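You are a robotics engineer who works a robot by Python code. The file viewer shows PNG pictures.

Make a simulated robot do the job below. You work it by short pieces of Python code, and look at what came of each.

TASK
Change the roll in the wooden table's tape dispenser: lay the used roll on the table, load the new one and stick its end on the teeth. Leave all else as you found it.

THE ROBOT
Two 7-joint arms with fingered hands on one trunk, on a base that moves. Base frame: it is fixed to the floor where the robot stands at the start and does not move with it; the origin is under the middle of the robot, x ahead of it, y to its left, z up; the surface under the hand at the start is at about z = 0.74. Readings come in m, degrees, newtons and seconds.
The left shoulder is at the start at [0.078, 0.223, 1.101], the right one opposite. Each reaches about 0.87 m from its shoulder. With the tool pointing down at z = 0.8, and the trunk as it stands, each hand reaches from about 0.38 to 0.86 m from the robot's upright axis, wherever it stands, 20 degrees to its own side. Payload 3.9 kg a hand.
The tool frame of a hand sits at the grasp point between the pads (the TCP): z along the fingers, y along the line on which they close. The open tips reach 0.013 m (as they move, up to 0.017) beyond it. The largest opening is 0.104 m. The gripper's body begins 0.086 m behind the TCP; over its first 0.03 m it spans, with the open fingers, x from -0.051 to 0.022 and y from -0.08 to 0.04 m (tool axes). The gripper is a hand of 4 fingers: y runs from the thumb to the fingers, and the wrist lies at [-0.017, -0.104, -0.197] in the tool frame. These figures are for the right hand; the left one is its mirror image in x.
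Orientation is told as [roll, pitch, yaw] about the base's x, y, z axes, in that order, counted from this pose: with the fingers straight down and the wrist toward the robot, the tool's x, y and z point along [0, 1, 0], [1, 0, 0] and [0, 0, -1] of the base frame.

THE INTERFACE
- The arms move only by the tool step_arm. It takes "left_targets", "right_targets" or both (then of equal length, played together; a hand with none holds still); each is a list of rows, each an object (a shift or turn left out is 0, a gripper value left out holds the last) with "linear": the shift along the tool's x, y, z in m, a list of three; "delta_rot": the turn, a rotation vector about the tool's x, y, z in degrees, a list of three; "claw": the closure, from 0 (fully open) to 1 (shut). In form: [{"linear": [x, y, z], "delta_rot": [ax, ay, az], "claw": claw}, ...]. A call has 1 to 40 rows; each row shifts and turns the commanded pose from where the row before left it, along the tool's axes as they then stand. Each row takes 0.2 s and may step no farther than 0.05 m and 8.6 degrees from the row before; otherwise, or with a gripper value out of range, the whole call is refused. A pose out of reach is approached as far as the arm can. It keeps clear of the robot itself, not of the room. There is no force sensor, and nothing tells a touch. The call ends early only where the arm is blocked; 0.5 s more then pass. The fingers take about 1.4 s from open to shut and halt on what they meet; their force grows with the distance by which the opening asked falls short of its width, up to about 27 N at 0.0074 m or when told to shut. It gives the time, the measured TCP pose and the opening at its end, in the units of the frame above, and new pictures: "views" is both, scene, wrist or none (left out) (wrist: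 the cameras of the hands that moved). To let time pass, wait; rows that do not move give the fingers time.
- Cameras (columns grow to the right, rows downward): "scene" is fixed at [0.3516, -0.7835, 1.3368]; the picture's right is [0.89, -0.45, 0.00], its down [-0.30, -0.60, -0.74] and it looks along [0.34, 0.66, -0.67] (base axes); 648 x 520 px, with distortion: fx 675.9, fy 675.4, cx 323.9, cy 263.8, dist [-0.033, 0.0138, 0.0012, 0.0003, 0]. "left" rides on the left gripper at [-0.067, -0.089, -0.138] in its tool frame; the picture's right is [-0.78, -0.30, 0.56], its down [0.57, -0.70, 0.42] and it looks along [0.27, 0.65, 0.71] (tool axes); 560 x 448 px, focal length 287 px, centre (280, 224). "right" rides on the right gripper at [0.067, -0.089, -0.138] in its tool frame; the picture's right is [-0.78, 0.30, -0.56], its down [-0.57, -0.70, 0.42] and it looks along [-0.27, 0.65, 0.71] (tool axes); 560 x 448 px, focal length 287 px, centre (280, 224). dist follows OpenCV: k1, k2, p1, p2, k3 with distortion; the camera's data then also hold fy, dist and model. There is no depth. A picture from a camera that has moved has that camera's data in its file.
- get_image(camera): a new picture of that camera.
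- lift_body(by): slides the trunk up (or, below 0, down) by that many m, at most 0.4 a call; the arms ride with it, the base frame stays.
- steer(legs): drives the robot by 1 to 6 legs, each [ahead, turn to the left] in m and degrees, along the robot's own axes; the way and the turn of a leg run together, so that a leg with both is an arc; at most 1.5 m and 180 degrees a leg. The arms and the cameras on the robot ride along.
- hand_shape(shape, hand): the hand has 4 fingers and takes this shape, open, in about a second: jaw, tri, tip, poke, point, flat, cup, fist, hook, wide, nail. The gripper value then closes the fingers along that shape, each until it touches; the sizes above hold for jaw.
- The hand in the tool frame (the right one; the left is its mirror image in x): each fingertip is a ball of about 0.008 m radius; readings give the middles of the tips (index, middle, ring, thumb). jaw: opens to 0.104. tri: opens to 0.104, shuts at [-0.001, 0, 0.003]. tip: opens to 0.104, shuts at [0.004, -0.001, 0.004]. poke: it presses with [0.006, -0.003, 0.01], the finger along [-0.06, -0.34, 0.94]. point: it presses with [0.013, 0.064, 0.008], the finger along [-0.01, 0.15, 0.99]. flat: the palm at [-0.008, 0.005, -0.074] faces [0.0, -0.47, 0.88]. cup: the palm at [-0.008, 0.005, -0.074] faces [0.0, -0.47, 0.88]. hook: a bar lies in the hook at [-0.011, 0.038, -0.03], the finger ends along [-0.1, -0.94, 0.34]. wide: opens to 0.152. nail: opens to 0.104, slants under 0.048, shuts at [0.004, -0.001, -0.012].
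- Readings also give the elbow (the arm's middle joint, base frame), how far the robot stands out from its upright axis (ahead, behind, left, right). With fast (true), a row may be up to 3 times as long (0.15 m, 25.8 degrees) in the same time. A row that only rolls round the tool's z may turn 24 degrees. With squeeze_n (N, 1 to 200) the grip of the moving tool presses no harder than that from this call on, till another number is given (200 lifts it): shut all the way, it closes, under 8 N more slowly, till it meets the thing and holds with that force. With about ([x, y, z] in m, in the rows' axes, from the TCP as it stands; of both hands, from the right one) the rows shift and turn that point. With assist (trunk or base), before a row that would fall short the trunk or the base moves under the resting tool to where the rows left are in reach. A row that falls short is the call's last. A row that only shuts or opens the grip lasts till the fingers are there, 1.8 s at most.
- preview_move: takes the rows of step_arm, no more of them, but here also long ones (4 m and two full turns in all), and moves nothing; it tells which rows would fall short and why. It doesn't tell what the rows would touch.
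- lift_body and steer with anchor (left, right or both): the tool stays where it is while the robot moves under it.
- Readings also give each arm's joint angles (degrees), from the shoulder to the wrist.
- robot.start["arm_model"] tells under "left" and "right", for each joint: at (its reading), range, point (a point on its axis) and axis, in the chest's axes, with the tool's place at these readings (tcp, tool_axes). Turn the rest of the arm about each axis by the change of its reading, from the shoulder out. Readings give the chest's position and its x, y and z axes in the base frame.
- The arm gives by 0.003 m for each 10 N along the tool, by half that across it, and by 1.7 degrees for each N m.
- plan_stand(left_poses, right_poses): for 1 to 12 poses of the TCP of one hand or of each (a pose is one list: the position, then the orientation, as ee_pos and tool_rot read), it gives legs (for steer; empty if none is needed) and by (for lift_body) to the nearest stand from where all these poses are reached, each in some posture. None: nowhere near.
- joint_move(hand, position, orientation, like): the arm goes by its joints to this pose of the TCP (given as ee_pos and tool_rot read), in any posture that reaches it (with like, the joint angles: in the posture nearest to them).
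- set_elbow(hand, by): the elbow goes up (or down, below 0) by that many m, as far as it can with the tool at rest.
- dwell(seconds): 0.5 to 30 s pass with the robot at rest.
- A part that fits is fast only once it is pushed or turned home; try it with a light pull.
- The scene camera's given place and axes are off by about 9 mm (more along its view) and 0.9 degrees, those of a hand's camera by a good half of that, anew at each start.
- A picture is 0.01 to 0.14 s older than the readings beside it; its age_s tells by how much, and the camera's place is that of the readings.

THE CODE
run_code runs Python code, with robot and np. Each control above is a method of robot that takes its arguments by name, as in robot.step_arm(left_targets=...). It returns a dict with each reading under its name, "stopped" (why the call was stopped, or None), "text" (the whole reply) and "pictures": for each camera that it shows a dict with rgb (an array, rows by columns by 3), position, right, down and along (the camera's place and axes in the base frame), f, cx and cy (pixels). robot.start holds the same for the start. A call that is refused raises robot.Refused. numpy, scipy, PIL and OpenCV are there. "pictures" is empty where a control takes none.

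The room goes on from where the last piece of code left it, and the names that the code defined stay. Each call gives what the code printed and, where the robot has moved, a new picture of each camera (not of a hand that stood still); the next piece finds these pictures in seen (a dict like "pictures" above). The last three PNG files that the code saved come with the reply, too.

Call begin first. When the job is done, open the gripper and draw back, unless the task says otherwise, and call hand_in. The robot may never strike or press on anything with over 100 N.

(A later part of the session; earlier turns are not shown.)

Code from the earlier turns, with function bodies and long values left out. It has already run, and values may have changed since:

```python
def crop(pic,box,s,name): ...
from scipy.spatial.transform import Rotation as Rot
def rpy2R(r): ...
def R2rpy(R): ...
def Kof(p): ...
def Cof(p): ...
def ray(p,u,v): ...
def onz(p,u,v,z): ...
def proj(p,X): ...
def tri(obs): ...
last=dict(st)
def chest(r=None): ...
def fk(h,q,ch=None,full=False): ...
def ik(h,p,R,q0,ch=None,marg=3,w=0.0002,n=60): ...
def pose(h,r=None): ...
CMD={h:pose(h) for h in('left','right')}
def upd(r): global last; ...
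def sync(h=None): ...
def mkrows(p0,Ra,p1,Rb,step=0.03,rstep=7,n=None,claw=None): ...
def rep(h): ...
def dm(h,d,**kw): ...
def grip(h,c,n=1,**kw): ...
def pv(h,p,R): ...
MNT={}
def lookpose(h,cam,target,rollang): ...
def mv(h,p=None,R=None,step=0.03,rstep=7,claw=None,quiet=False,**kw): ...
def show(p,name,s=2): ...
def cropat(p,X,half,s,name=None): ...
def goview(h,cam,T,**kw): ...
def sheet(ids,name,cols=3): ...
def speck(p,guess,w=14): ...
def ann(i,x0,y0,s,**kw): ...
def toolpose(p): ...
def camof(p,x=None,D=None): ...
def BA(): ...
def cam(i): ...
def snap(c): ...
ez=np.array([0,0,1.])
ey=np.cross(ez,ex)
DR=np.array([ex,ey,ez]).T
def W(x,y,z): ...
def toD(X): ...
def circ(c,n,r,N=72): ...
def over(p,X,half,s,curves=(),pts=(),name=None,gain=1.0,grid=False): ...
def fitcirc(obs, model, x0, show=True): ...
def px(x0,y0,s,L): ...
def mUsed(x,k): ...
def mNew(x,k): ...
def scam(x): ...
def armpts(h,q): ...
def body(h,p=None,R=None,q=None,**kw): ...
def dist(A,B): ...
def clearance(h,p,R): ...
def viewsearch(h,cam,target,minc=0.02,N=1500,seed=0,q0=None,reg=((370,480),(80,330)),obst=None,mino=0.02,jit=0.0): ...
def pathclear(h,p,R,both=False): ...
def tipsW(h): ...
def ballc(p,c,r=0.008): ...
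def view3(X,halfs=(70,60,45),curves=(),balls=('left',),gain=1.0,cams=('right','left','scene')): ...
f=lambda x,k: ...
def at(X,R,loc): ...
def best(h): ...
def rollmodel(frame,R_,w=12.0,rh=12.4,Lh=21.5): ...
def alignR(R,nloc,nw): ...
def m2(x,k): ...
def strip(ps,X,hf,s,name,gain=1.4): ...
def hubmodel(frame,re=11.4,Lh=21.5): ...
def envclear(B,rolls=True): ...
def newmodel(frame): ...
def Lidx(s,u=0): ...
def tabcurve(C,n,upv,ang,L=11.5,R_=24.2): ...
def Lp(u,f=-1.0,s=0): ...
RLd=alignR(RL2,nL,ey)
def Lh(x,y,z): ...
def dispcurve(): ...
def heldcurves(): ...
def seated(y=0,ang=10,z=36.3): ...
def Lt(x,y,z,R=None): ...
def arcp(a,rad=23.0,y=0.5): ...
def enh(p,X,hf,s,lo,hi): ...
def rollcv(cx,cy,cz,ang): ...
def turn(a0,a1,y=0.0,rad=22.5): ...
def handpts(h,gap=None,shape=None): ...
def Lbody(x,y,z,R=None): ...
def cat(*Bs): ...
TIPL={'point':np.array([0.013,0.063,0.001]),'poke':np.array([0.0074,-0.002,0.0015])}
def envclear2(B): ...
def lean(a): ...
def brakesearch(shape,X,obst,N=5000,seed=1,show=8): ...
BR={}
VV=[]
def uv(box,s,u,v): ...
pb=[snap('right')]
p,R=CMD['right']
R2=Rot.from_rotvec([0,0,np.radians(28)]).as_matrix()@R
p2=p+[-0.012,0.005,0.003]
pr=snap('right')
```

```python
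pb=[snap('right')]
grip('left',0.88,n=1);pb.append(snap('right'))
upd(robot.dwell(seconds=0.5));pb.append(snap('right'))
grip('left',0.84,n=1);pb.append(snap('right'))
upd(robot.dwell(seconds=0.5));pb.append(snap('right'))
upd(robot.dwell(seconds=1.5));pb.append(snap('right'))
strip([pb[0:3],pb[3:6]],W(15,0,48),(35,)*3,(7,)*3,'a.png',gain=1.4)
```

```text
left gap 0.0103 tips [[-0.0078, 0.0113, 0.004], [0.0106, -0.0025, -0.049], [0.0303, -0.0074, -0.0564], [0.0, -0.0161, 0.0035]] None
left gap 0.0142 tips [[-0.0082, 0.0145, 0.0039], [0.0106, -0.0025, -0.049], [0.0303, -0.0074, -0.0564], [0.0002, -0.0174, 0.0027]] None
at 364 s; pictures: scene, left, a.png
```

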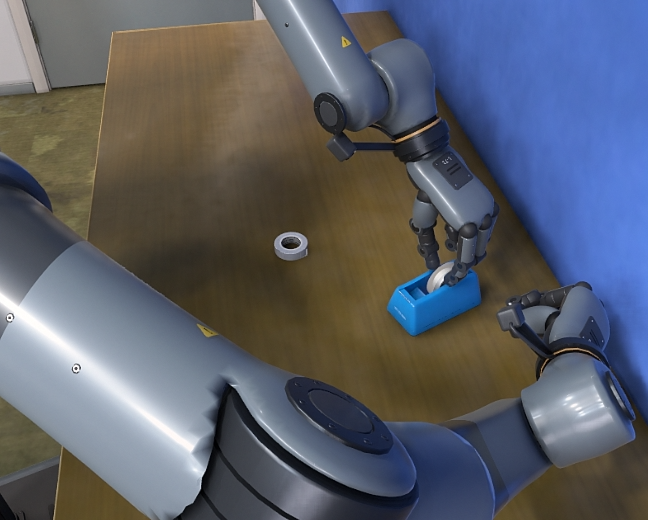

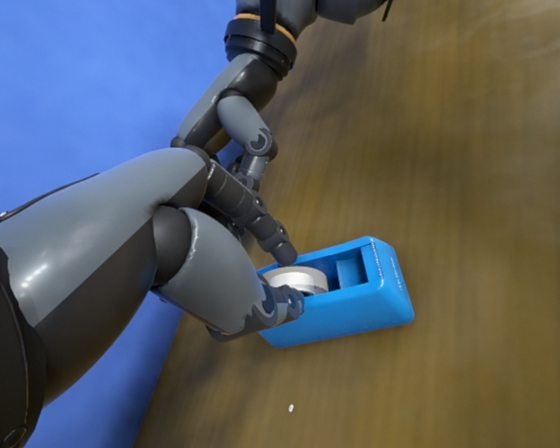

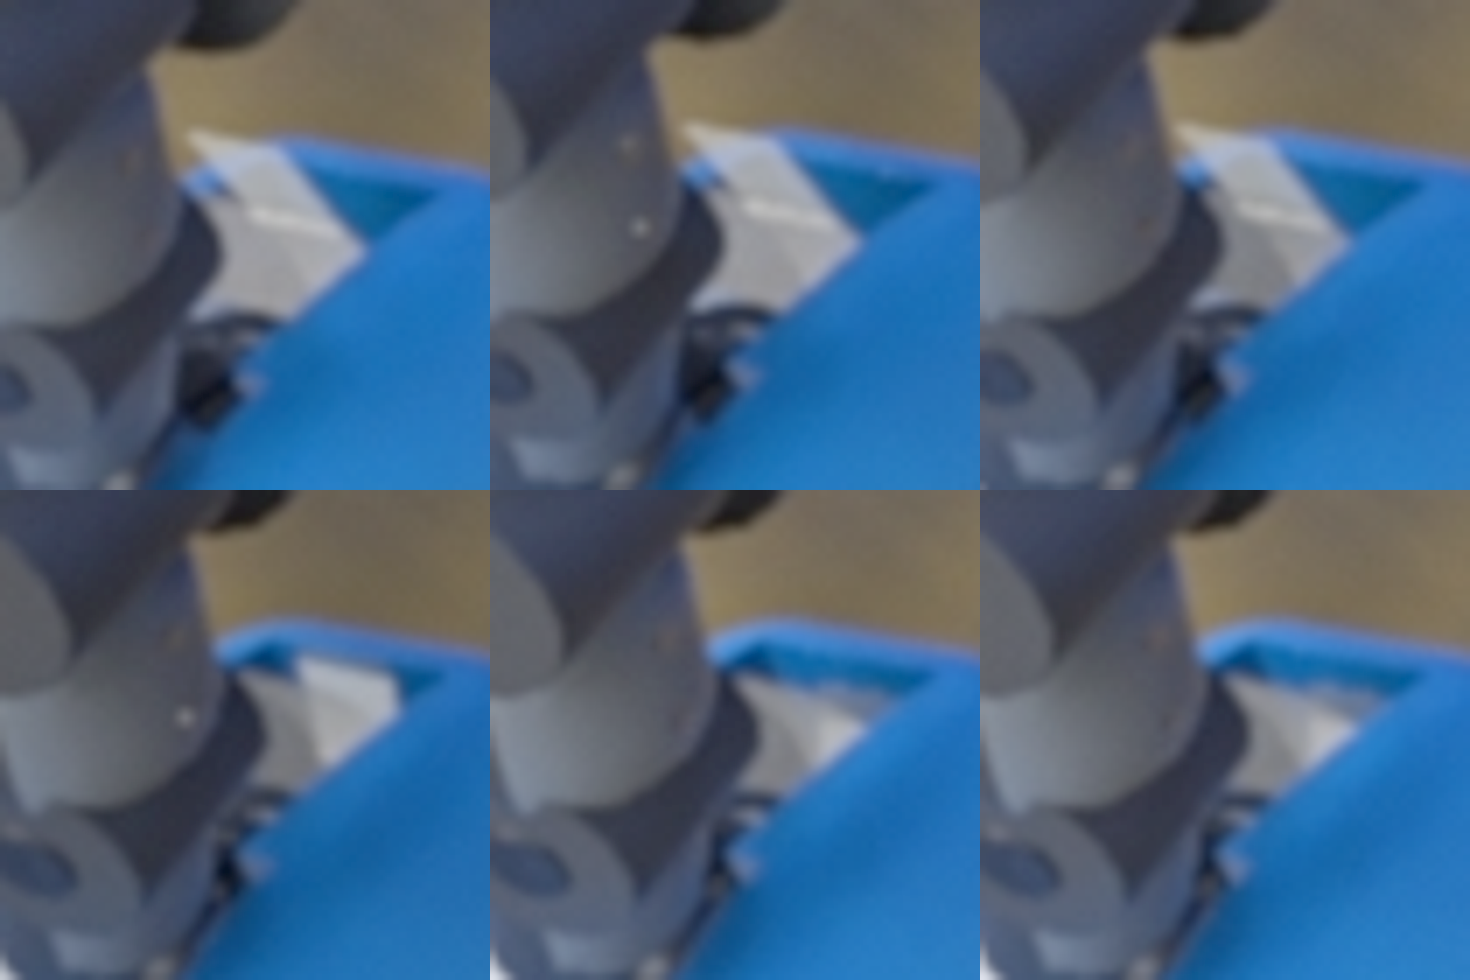

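```python
grip('left',0.80,n=1)
mv('left',Lt(-9,0,85),RLd,step=0.008,quiet=True)
RC=np.array([0.7,35.7])
def bp(a,rad=31.5,y=0): a_=np.radians(a);return W(RC[0]-rad*np.sin(a_),y,RC[1]+rad*np.cos(a_))
def los(o,X,B,skip=0.012):
    d=X-o;L=np.linalg.norm(d);d=d/L;t=np.clip((B[0]-o)@d,0.03,L-skip)
    return (np.linalg.norm(o+t[:,None]*d-B[0],axis=1)-B[1]).min()
def brakesearch2(shape,X,obst,look,N=6000,seed=1,show=8,Xs=()):
    rng=np.random.default_rng(seed);hp=handpts('right',shape=shape);out=[]
    for i in range(N):
        rpy=[rng.uniform(-60,80),rng.uniform(-80,30),rng.uniform(-50,110)]
        R=rpy2R(rpy);p=X-R@TIPL[shape];B=(p+hp[0]@R.T,hp[1])
        e=envclear2((B[0][2:],B[1][2:]))
        if e<0.002: continue
        o=dist((B[0][1:],B[1][1:]),obst)
        if o<0.002: continue
        for X2 in Xs: e=min(e,envclear2((B[0][2:]+X2-X,B[1][2:])))
        c=p+R@MNT['right'][0]
        v=min(los(c,look,(B[0][:-1],B[1][:-1])),los(c,look,obst))
        out.append((min(e*1.5,o)+0.3*min(v,0.004),e,o,v,p,R,rpy))
    out.sort(key=lambda t:-t[0]);res=[]
    q0=np.array([3.4,49.8,-25.8,102.8,25.3,-15.9,76.4])
    for m,e,o,v,p,R,rpy in out[:100]:
        q,err=ik('right',p,R,q0,marg=6)
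        if err>1e-3: continue
        A=armpts('right',q)
        if envclear2(A)<0.015 or dist(A,obst)<0.02: continue
        res.append((m,e,o,v,p,R,q,rpy))
    print(shape,len(out),len(res))
    for m,e,o,v,p,R,q,rpy in res[:show]: print(round(e,4),round(o,4),round(v,4),np.round(rpy),q.round(0),'cam',toD(p+R@MNT['right'][0]).round(0),'z',(R[:,2]@DR).round(2),'y',(R[:,1]@DR).round(2))
    return res
ob=cat(Lbody(-1,0,65),Lbody(-6,0,72))
for s in('point','poke'): BR[s]=brakesearch2(s,bp(55),ob,W(-1,0,65),Xs=[bp(-10)])
```

```text
left gap 0.0178 tips [[-0.0079, 0.0162, 0.0045], [0.0106, -0.0025, -0.049], [0.0303, -0.0074, -0.0564], [0.0, -0.0187, 0.0027]] None
point 1339 100
0.0097 0.0146 0.0056 [ 31. -14. -10.] [-16.  51. -30. 131.  -6. -37.  81.] cam [-208.   25.  160.] z [ 0.33  0.44 -0.84] y [ 0.94 -0.25  0.24]
0.0097 0.0146 0.0039 [ 27. -17.  -6.] [-16.  53. -30. 130.  -7. -34.  78.] cam [-214.   21.  151.] z [ 0.35  0.4  -0.85] y [ 0.94 -0.18  0.3 ]
0.0096 0.0146 0.0047 [ 41.   4. -36.] [-11.  38. -34. 135.  -8. -63. 102.] cam [-165.   55.  205.] z [ 0.38  0.53 -0.76] y [ 0.76 -0.65 -0.07]
0.0098 0.0144 0.0038 [ 40.   5. -42.] [-10.  30. -35. 133. -14. -70. 103.] cam [-155.   68.  209.] z [ 0.42  0.49 -0.76] y [ 0.68 -0.72 -0.09]
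0.0099 0.0144 0.0052 [ 34.  -7. -24.] [-13.  44. -33. 134. -10. -53.  91.] cam [-188.   51.  181.] z [ 0.35  0.45 -0.82] y [ 0.87 -0.48  0.11]
0.0101 0.0143 0.0048 [ 39.   7. -35.] [ -9.  39. -33. 136.  -2. -67. 100.] cam [-157.   51.  213.] z [ 0.33  0.54 -0.77] y [ 0.76 -0.64 -0.12]
0.0098 0.0143 0.0051 [ 30. -14. -21.] [-15.  43. -35. 131. -19. -49.  89.] cam [-200.   60.  160.] z [ 0.4   0.36 -0.84] y [ 0.87 -0.42  0.24]
0.0098 0.0142 0.0051 [ 42.  15. -42.] [ -6.  36. -32. 136.   2. -74. 109.] cam [-138.   44.  229.] z [ 0.35  0.6  -0.72] y [ 0.66 -0.7  -0.27]
poke 271 98
0.0096 0.0119 0.0012 [ 33. -31. -45.] [-10.  24. -37. 115. -58. -59. 107.] cam [-143.  100.  136.] z [ 0.7   0.02 -0.71] y [ 0.55 -0.65  0.52]
0.0077 0.0105 0.0043 [ 47. -26. -43.] [-18.  20. -27. 115. -58. -35. 114.] cam [-163.   62.  142.] z [ 0.74  0.27 -0.61] y [ 0.6  -0.67  0.43]
0.0105 0.0115 -0.0 [ 29. -33. -46.] [ -9.  20. -37. 113. -60. -64. 102.] cam [-134.  111.  135.] z [ 0.67 -0.06 -0.74] y [ 0.53 -0.66  0.54]
0.0084 0.0105 0.0035 [ 20. -36. -22.] [-12.  30. -33. 118. -50. -45.  91.] cam [-164.   80.  125.] z [ 0.65  0.06 -0.76] y [ 0.72 -0.37  0.59]
0.0085 0.0103 0.0044 [ 47. -26. -43.] [-18.  20. -27. 115. -56. -34. 113.] cam [-164.   61.  142.] z [ 0.74  0.28 -0.62] y [ 0.61 -0.66  0.43]
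0.0079 0.0105 0.0033 [ 20. -37. -23.] [-12.  30. -33. 117. -52. -46.  92.] cam [-163.   83.  123.] z [ 0.66  0.04 -0.75] y [ 0.71 -0.38  0.6 ]
0.0079 0.0108 0.0021 [ 23. -36. -31.] [-11.  26. -35. 116. -56. -52.  95.] cam [-154.   95.  125.] z [ 0.67 -0.01 -0.74] y [ 0.65 -0.48  0.59]
0.0099 0.0104 0.0032 [ 21. -34. -23.] [-11.  30. -33. 119. -48. -47.  89.] cam [-161.   81.  130.] z [ 0.63  0.06 -0.77] y [ 0.73 -0.39  0.57]
at 366 s; pictures: scene, left
```

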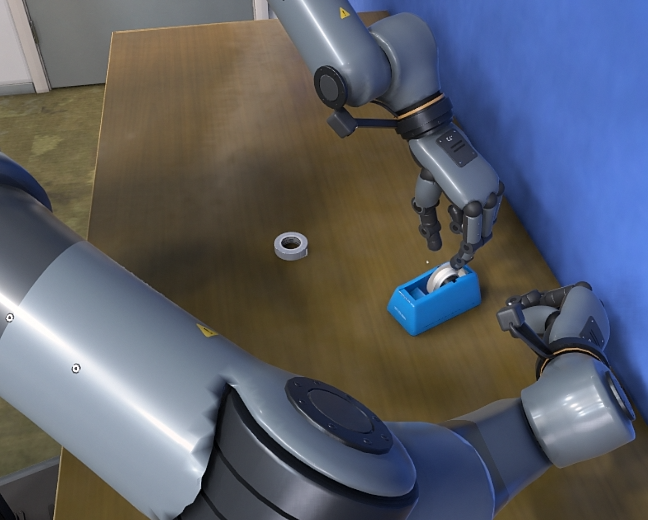

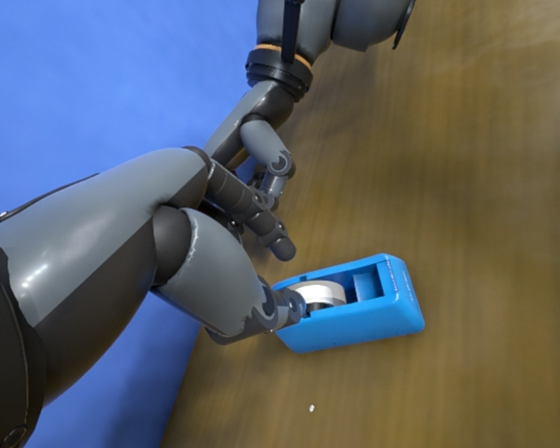

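```python
RB=rpy2R([45,-26,-42])
def Rp(X,R=None): return at(X,RB if R is None else R,TIPL['poke'])
pl_=Lt(25,25,115);print(pathclear('left',pl_,RLd,True));mv('left',pl_,RLd,quiet=True)
p,R=CMD['right']
steps=[(p+[-0.03,-0.01,0.05],VV[2][1]),(Rp(W(-30,-50,105)),RB),(Rp(W(-5,0,85)),RB)]
for p_,R_ in steps:
    c=pathclear('right',p_,R_,True);print(c)
    if min(c)<0.008: break
    mv('right',p_,R_)
ps9=view3(W(0,0,62),halfs=(60,60,50),curves=rollcv(0.7,0,35.7,-100)[:2],gain=1.3,balls=('right',))
print(toD(tipsW('right')[0]))
```

```text
(np.float64(0.0156), np.float64(0.0699))
(np.float64(0.0259), np.float64(0.0734))
right pos [ 0.757  -0.4236  0.8257] rot [49.7, -11.4, -19.8] gap 0.0001 err mm [-2.4  1.3 -2.7] deg [-0.   0.6  0.1] q [-6.0, 54.6, -16.9, 117.6, 28.1, -22.7, 76.3] t 368.2
(np.float64(0.0411), np.float64(0.0604))
right pos [ 0.7064 -0.3957  0.8395] rot [44.8, -25.4, -42.1] gap 0.0001 err mm [-0.8  0.6 -2.6] deg [ 0.3  0.6 -0.2] q [-21.4, 11.4, -18.0, 126.1, -34.5, -35.1, 81.0] t 369.5
(np.float64(0.0155), np.float64(0.0238))
right pos [ 0.7277 -0.3432  0.819 ] rot [44.9, -25.4, -42.1] gap 0.0001 err mm [-0.1  1.2 -3.1] deg [ 0.3  0.5 -0.1] q [-15.1, 13.2, -25.1, 117.5, -46.8, -38.1, 95.6] t 371.0
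a.png id 281 box (215, 243, 335, 363) scale 8
b.png id 282 box (291, 201, 411, 321) scale 8
c.png id 283 box (399, 216, 499, 316) scale 9
[-13.1   5.8  78.6]
at 371 s; pictures: scene, right, left, a.png, b.png, c.png
```

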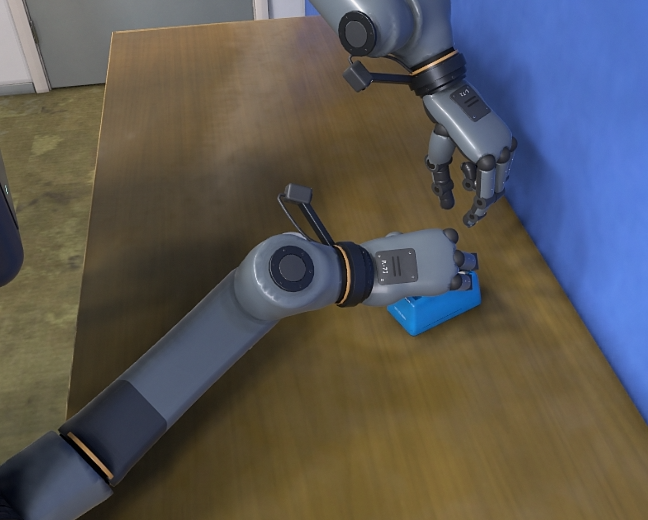

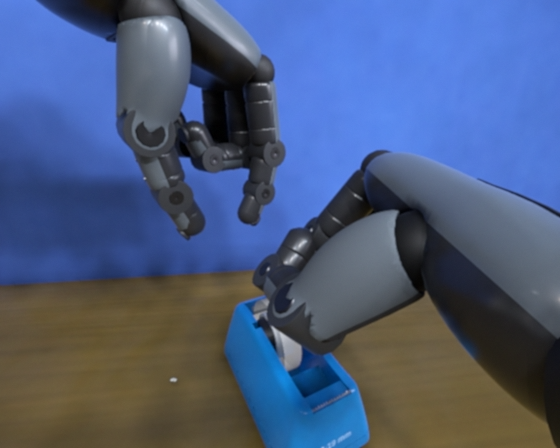

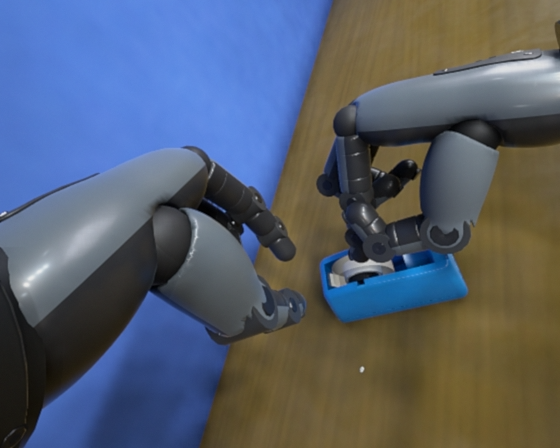

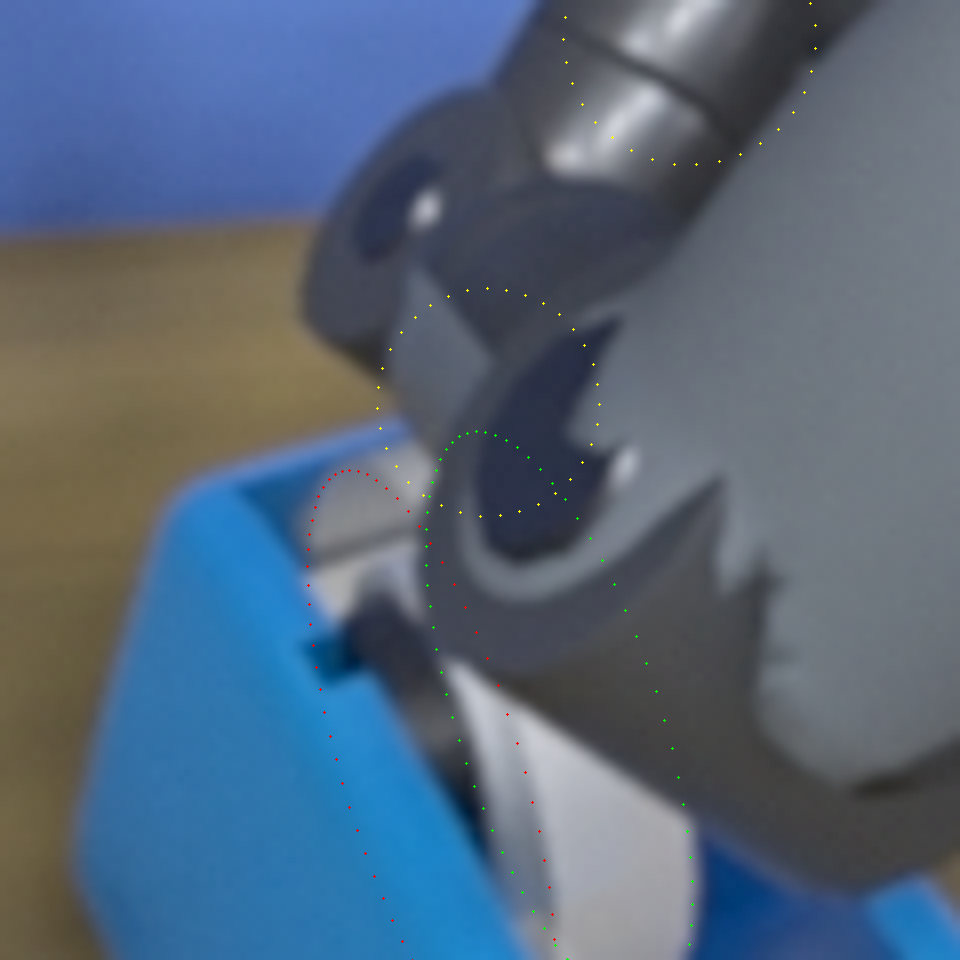

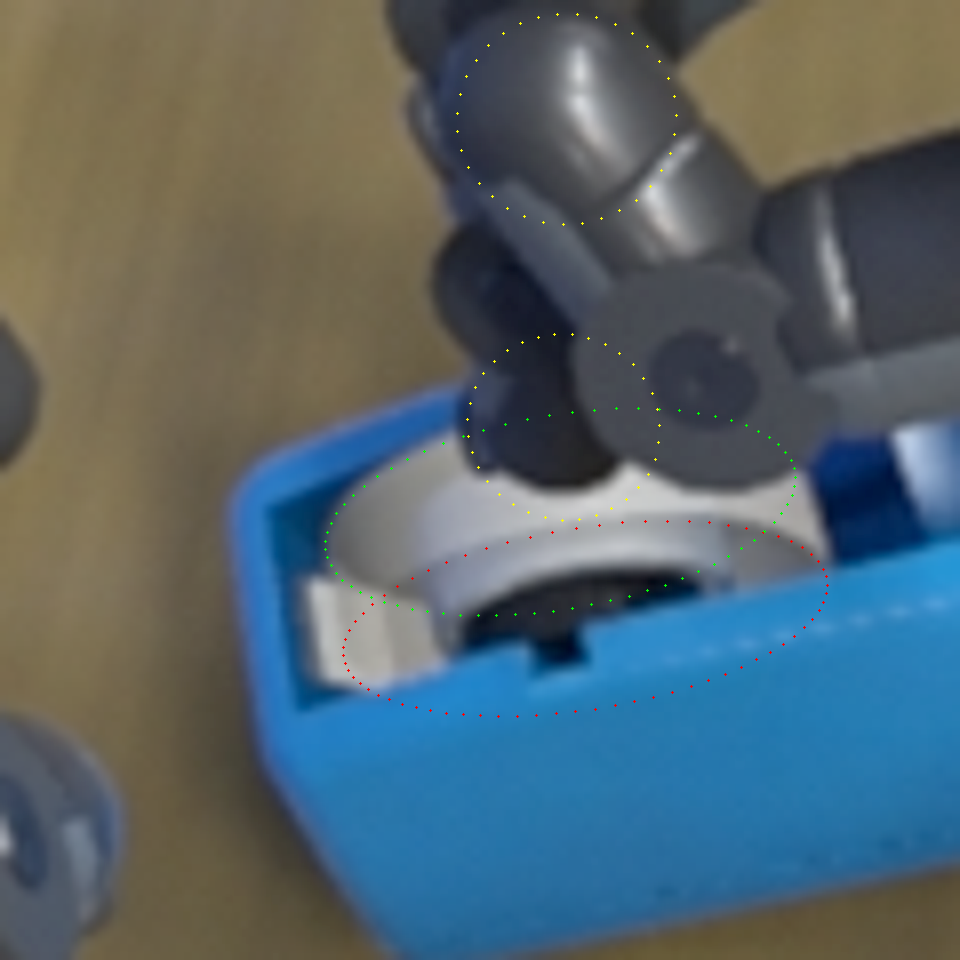

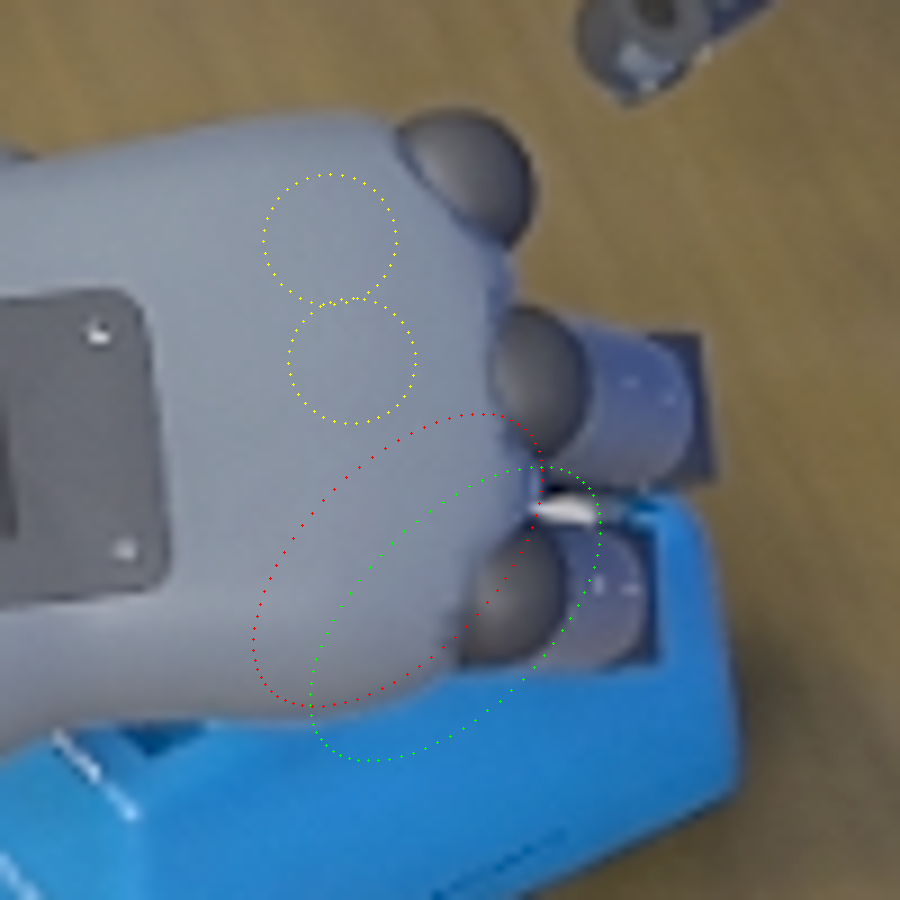

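```python
print(last['right_fingertips'],last['right_shape']);print([toD(t).round(1) for t in tipsW('right')]);print(TIPL)
upd(robot.dwell(seconds=0.5));print(last['right_fingertips']);rep('right')
```

```text
[[0.006, -0.0115, -0.0011], [-0.0107, -0.0041, -0.0456], [-0.031, -0.0067, -0.0539], [0.017, -0.0009, -0.0341]] poke
[array([-13.1,   5.8,  78.6]), array([-46. , -22.4,  99.6]), array([-59.9, -37.1,  90.8]), array([-27.1,  -2. , 111.3])]
{'point': array([0.013, 0.063, 0.001]), 'poke': array([ 0.0074, -0.002 ,  0.0015])}
[[0.006, -0.0115, -0.0011], [-0.0107, -0.0041, -0.0456], [-0.031, -0.0067, -0.0539], [0.017, -0.0009, -0.0341]]
right pos [ 0.7278 -0.3432  0.819 ] rot [44.9, -25.4, -42.1] gap 0.0001 err mm [-0.   1.2 -3.1] deg [ 0.3  0.5 -0.1] q [-15.1, 13.2, -25.1, 117.5, -46.8, -38.2, 95.6] t 371.5
at 372 s; pictures: scene
```

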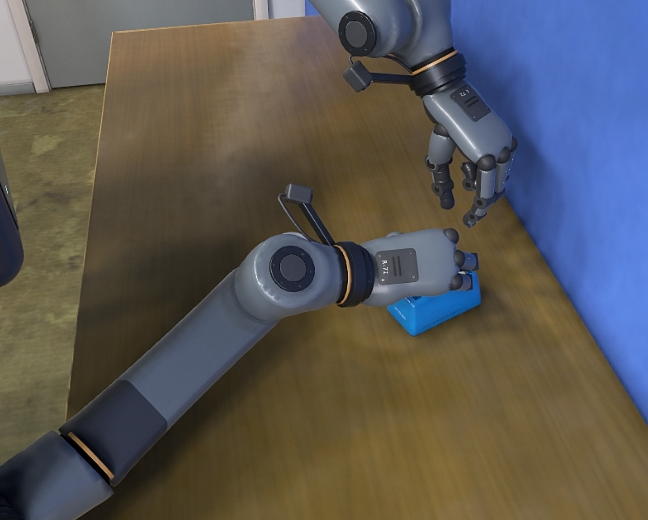

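```python
mv('right',Rp(W(-40,-50,125)),RB,quiet=True)
upd(robot.hand_shape(shape='tip',hand='right'));upd(robot.dwell(seconds=0.5));print(last['right_fingertips'])
upd(robot.hand_shape(shape='poke',hand='right'));print(last['right_fingertips'])
upd(robot.dwell(seconds=1.0));print(last['right_fingertips'])
upd(robot.dwell(seconds=1.0));print(last['right_fingertips'])
```

```text
[[0.0119, 0.0532, 0.0045], [-0.0107, -0.0041, -0.0456], [-0.031, -0.0067, -0.0539], [-0.0002, -0.0602, 0.0009]]
[[0.0061, -0.004, 0.0018], [-0.0104, -0.0034, -0.0443], [-0.0306, -0.0075, -0.0494], [0.0165, 0.0016, -0.0341]]
[[0.0068, 0.0005, 0.0032], [-0.0114, -0.0027, -0.0458], [-0.0297, -0.0075, -0.0538], [0.0079, -0.0045, -0.0394]]
[[0.0068, 0.0005, 0.0032], [-0.0114, -0.0027, -0.0458], [-0.0297, -0.0075, -0.0538], [0.0073, -0.0031, -0.0401]]
at 378 s; pictures: scene, right
```

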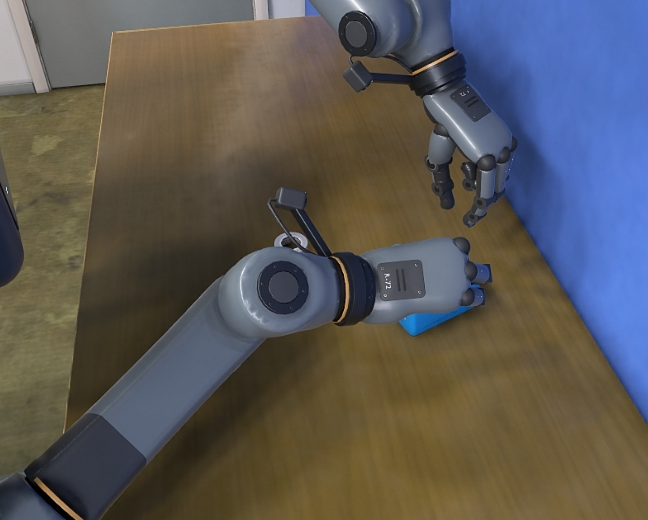

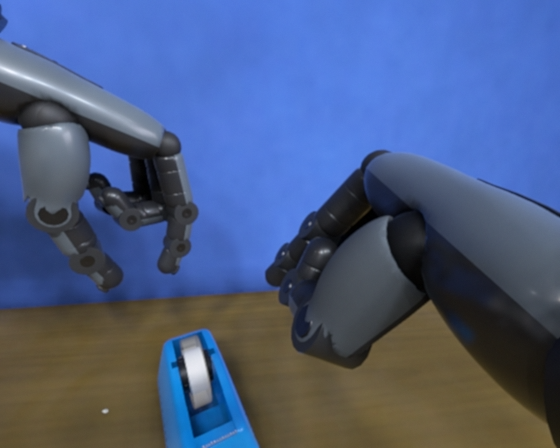

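```python
TIPL['poke']=np.array([0.0068,0.0,0.003])
mv('right',Rp(W(-10,-10,100)),RB,quiet=True)
mv('right',Rp(W(4,0,82)),RB,step=0.01)
print(last['right_fingertips'],toD(tipsW('right')[0]).round(1))
ps9=view3(W(4,0,62),halfs=(50,50),cams=('right','left'),curves=rollcv(0.7,0,35.7,-100)[:2],gain=1.5,balls=('right',))
```

```text
right pos [ 0.7333 -0.3416  0.8184] rot [44.8, -25.5, -42.0] gap 0.0 err mm [-1.2  0.9 -1.2] deg [ 0.2  0.5 -0.1] q [-13.8, 13.3, -25.4, 116.2, -47.0, -38.5, 96.4] t 379.3
[[0.0068, 0.0005, 0.0032], [-0.0114, -0.0027, -0.0458], [-0.0297, -0.0075, -0.0538], [0.0073, -0.0031, -0.0401]] [ 3.3  0.7 80.9]
a.png id 284 box (228, 252, 328, 352) scale 9
b.png id 285 box (296, 212, 396, 312) scale 9
at 379 s; pictures: scene, right, a.png, b.png
```

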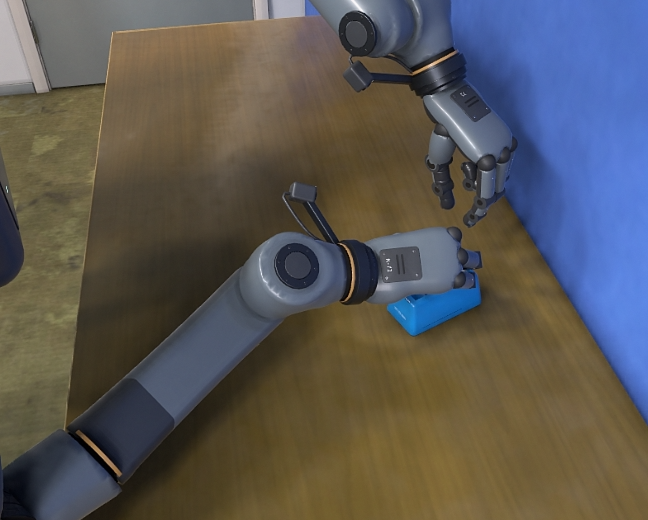

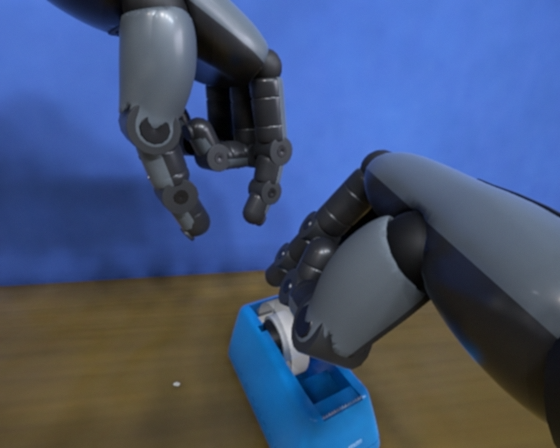

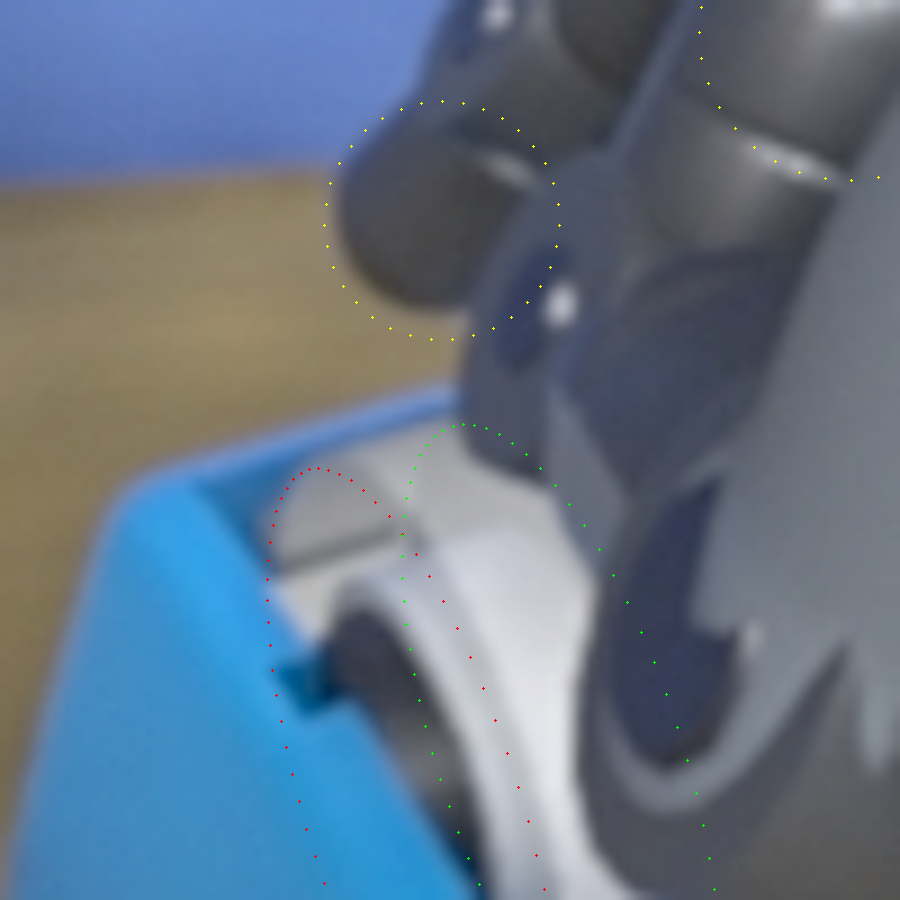

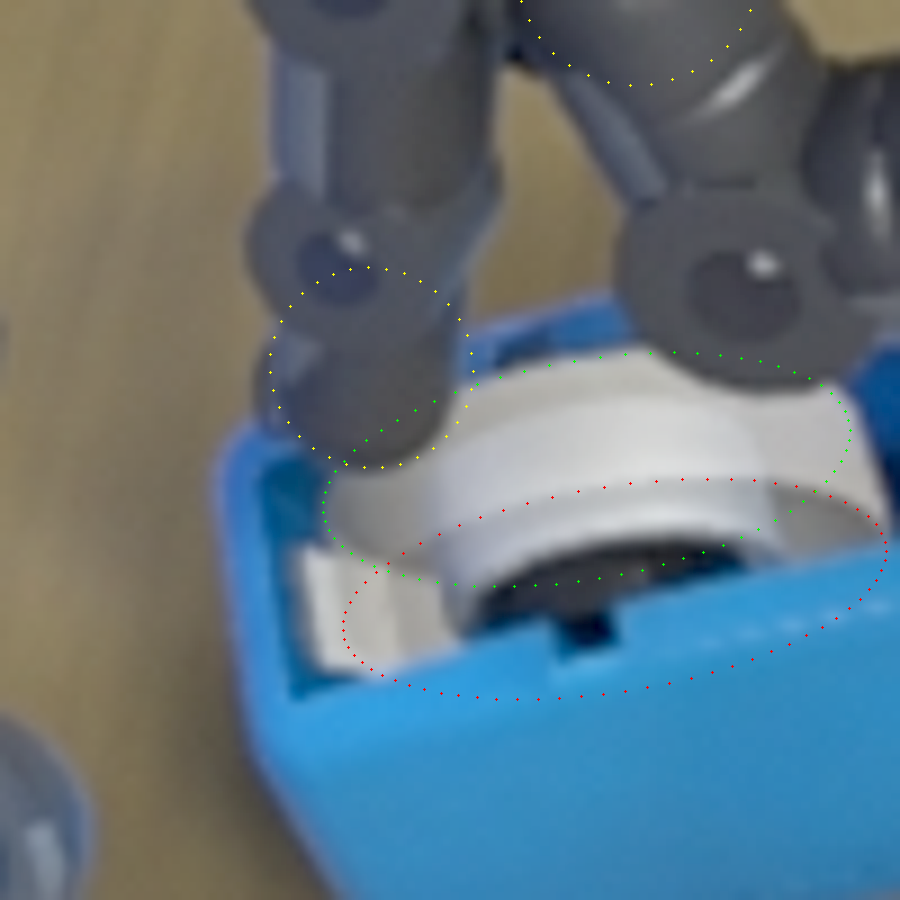

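```python
mv('right',Rp(bp(-12,36)),RB,step=0.005,quiet=True)
pb=[];pc=[]
for a,r in((-12,33),(-12,32),(-4,32),(4,32)):
    mv('right',Rp(bp(a,r)),RB,step=0.003,quiet=True);pb.append(snap('right'));pc.append(snap('left'))
    t=toD(tipsW('right')[0]);print(a,r,t.round(1),round(np.hypot(t[0]-RC[0],t[2]-RC[1]),1),last['right_fingertips'][0])
strip([pb,pc],W(10,0,55),(36,)*4,(5,)*4,'a.png',gain=1.5)
```

```text
-12 33 [ 5.3  1.6 67.3] 31.9 [0.0068, 0.0005, 0.0032]
-12 32 [ 6.9  1.1 66.5] 31.4 [0.0068, 0.0005, 0.0032]
-4 32 [ 2.2  0.8 66.2] 30.5 [0.0068, 0.0005, 0.0032]
4 32 [-4.3  1.5 65.7] 30.4 [0.0068, -0.0014, 0.0027]
at 383 s; pictures: scene, right, a.png
```

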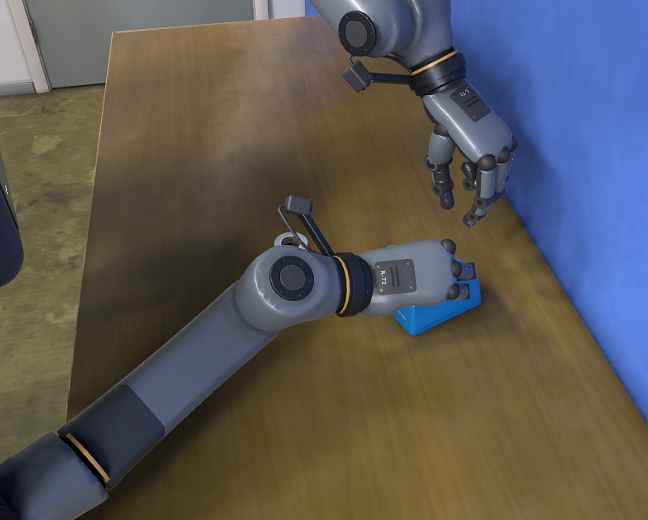

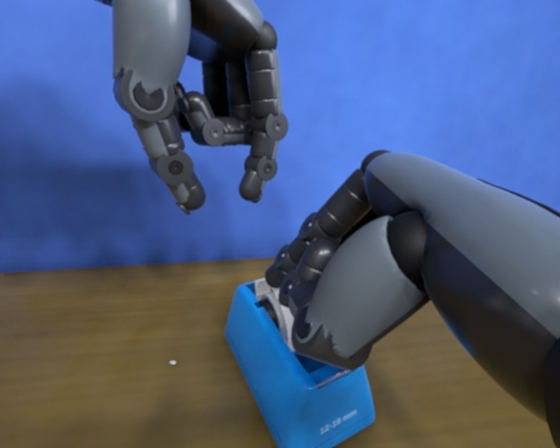

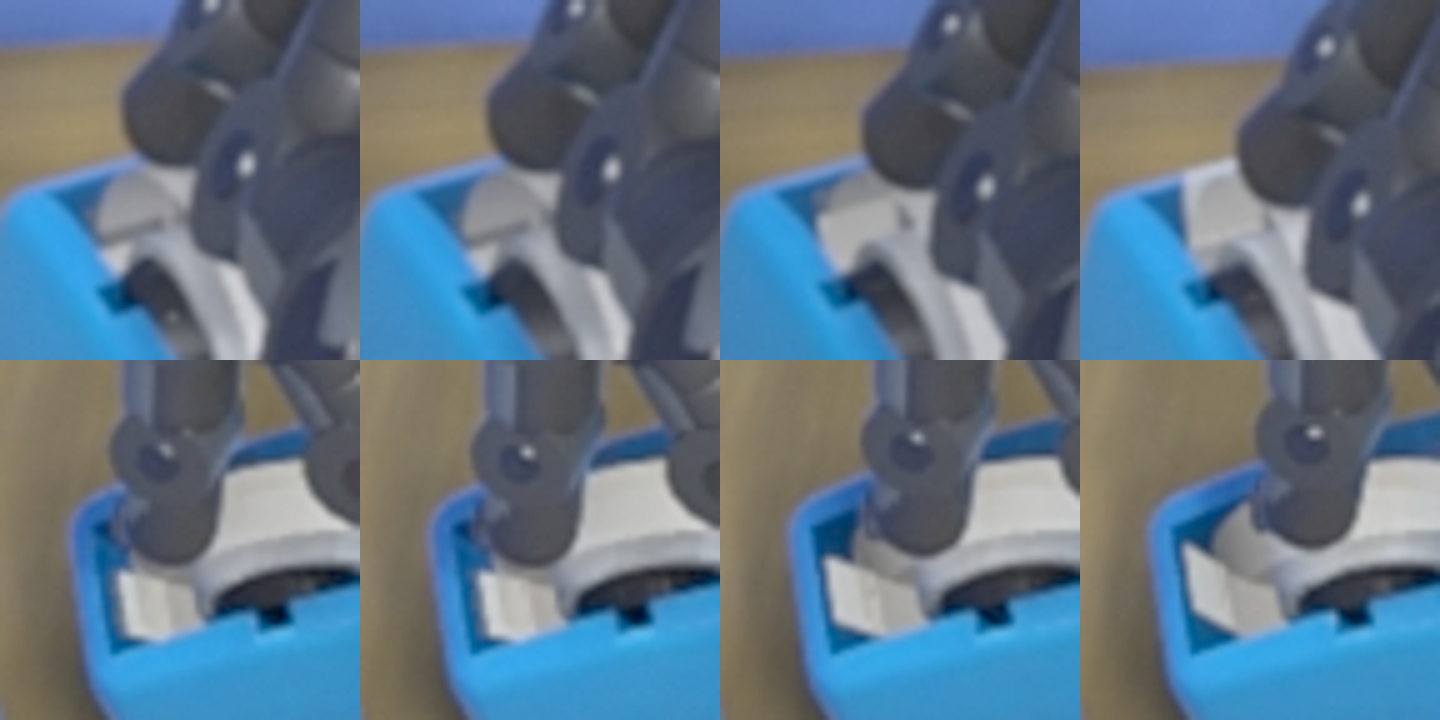

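```python
pb=[];pc=[]
for a,r in((14,31.8),(24,31.5),(33,31.2),(42,31.0)):
    mv('right',Rp(bp(a,r,-0.5)),RB,step=0.003,quiet=True);pb.append(snap('right'));pc.append(snap('left'))
    t=toD(tipsW('right')[0]);print(a,r,t.round(1),round(np.hypot(t[0]-RC[0],t[2]-RC[1]),1),last['right_fingertips'][0])
strip([pb,pc],W(0,0,55),(36,)*4,(5,)*4,'a.png',gain=1.5)
```

```text
14 31.8 [-7.5 -1.1 64.8] 30.2 [0.0064, 0.0007, 0.0032]
24 31.5 [-14.5   0.2  64.4] 32.5 [0.0064, 0.0007, 0.0032]
33 31.2 [-16.6   0.2  62.2] 31.6 [0.0072, 0.0012, 0.0047]
42 31.0 [-20.8   0.3  58.4] 31.3 [0.0072, 0.0012, 0.0047]
at 387 s; pictures: scene, right, a.png
```

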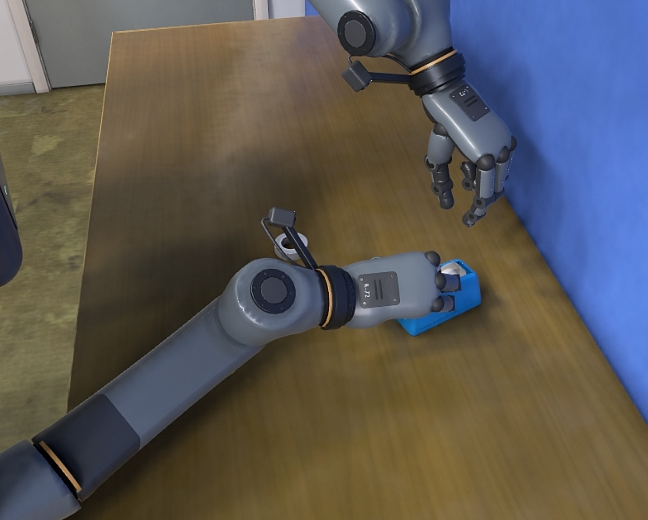

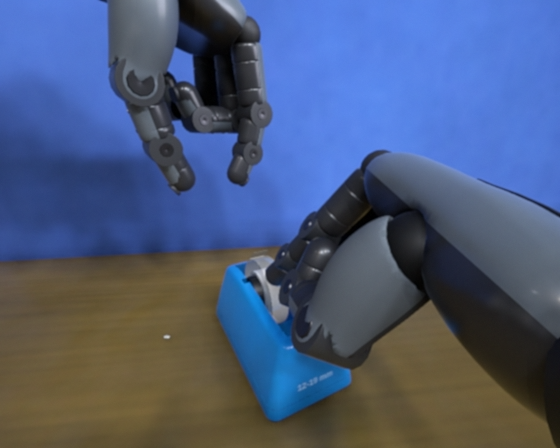

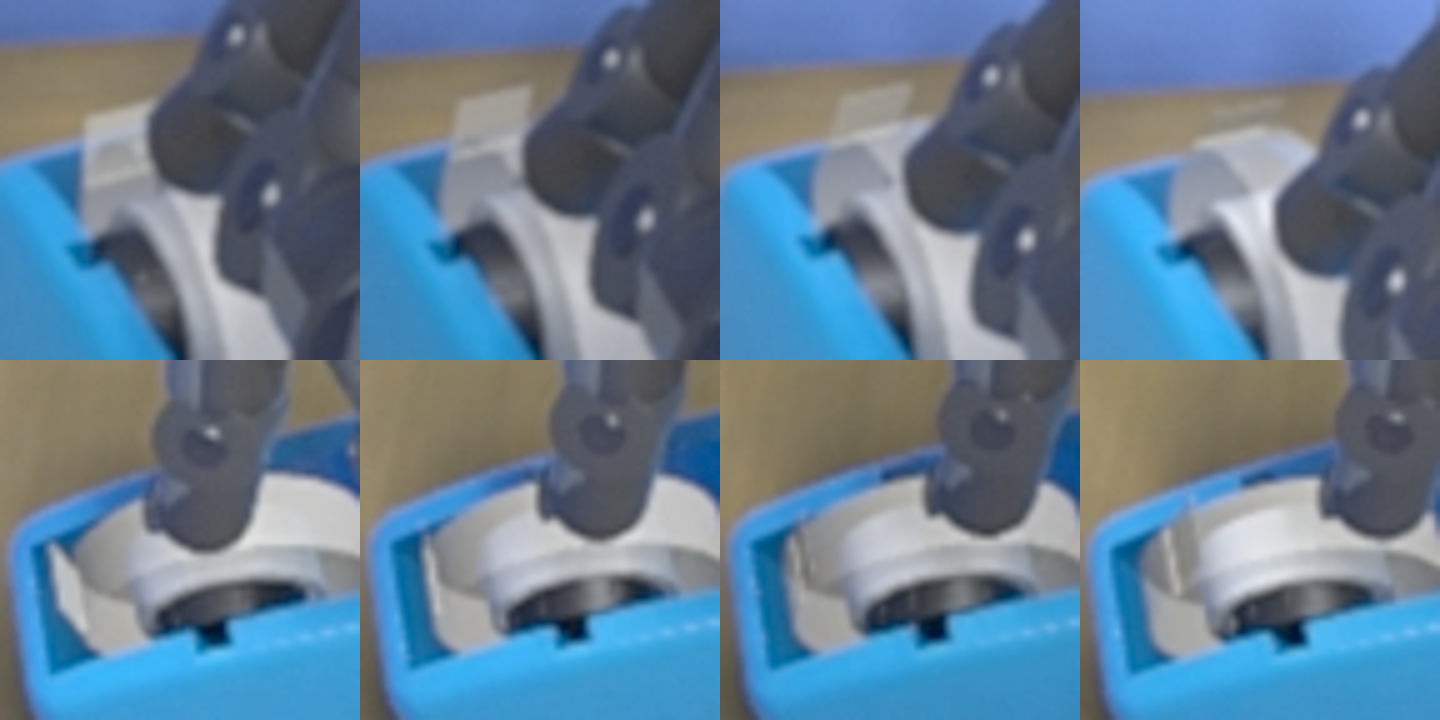

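```python
for a,r in((48,31.0),(53,31.0)):
    mv('right',Rp(bp(a,r,-0.5)),RB,step=0.003,quiet=True)
t=toD(tipsW('right')[0]);print(t.round(1),round(np.hypot(t[0]-RC[0],t[2]-RC[1]),1),last['right_fingertips'][0])
ps=view3(W(3,0,60),halfs=(25,28,22),curves=[tabcurve(W(0.7,0,35.7),ey,ez,-20)],gain=1.2,balls=())
```

```text
[-25.3  -0.6  53.8] 31.7 [0.0068, 0.0023, 0.0038]
a.png id 302 box (233, 223, 283, 273) scale 19
b.png id 303 box (320, 234, 376, 290) scale 17
c.png id 304 box (428, 244, 472, 288) scale 21
at 388 s; pictures: scene, right, a.png, b.png, c.png
```

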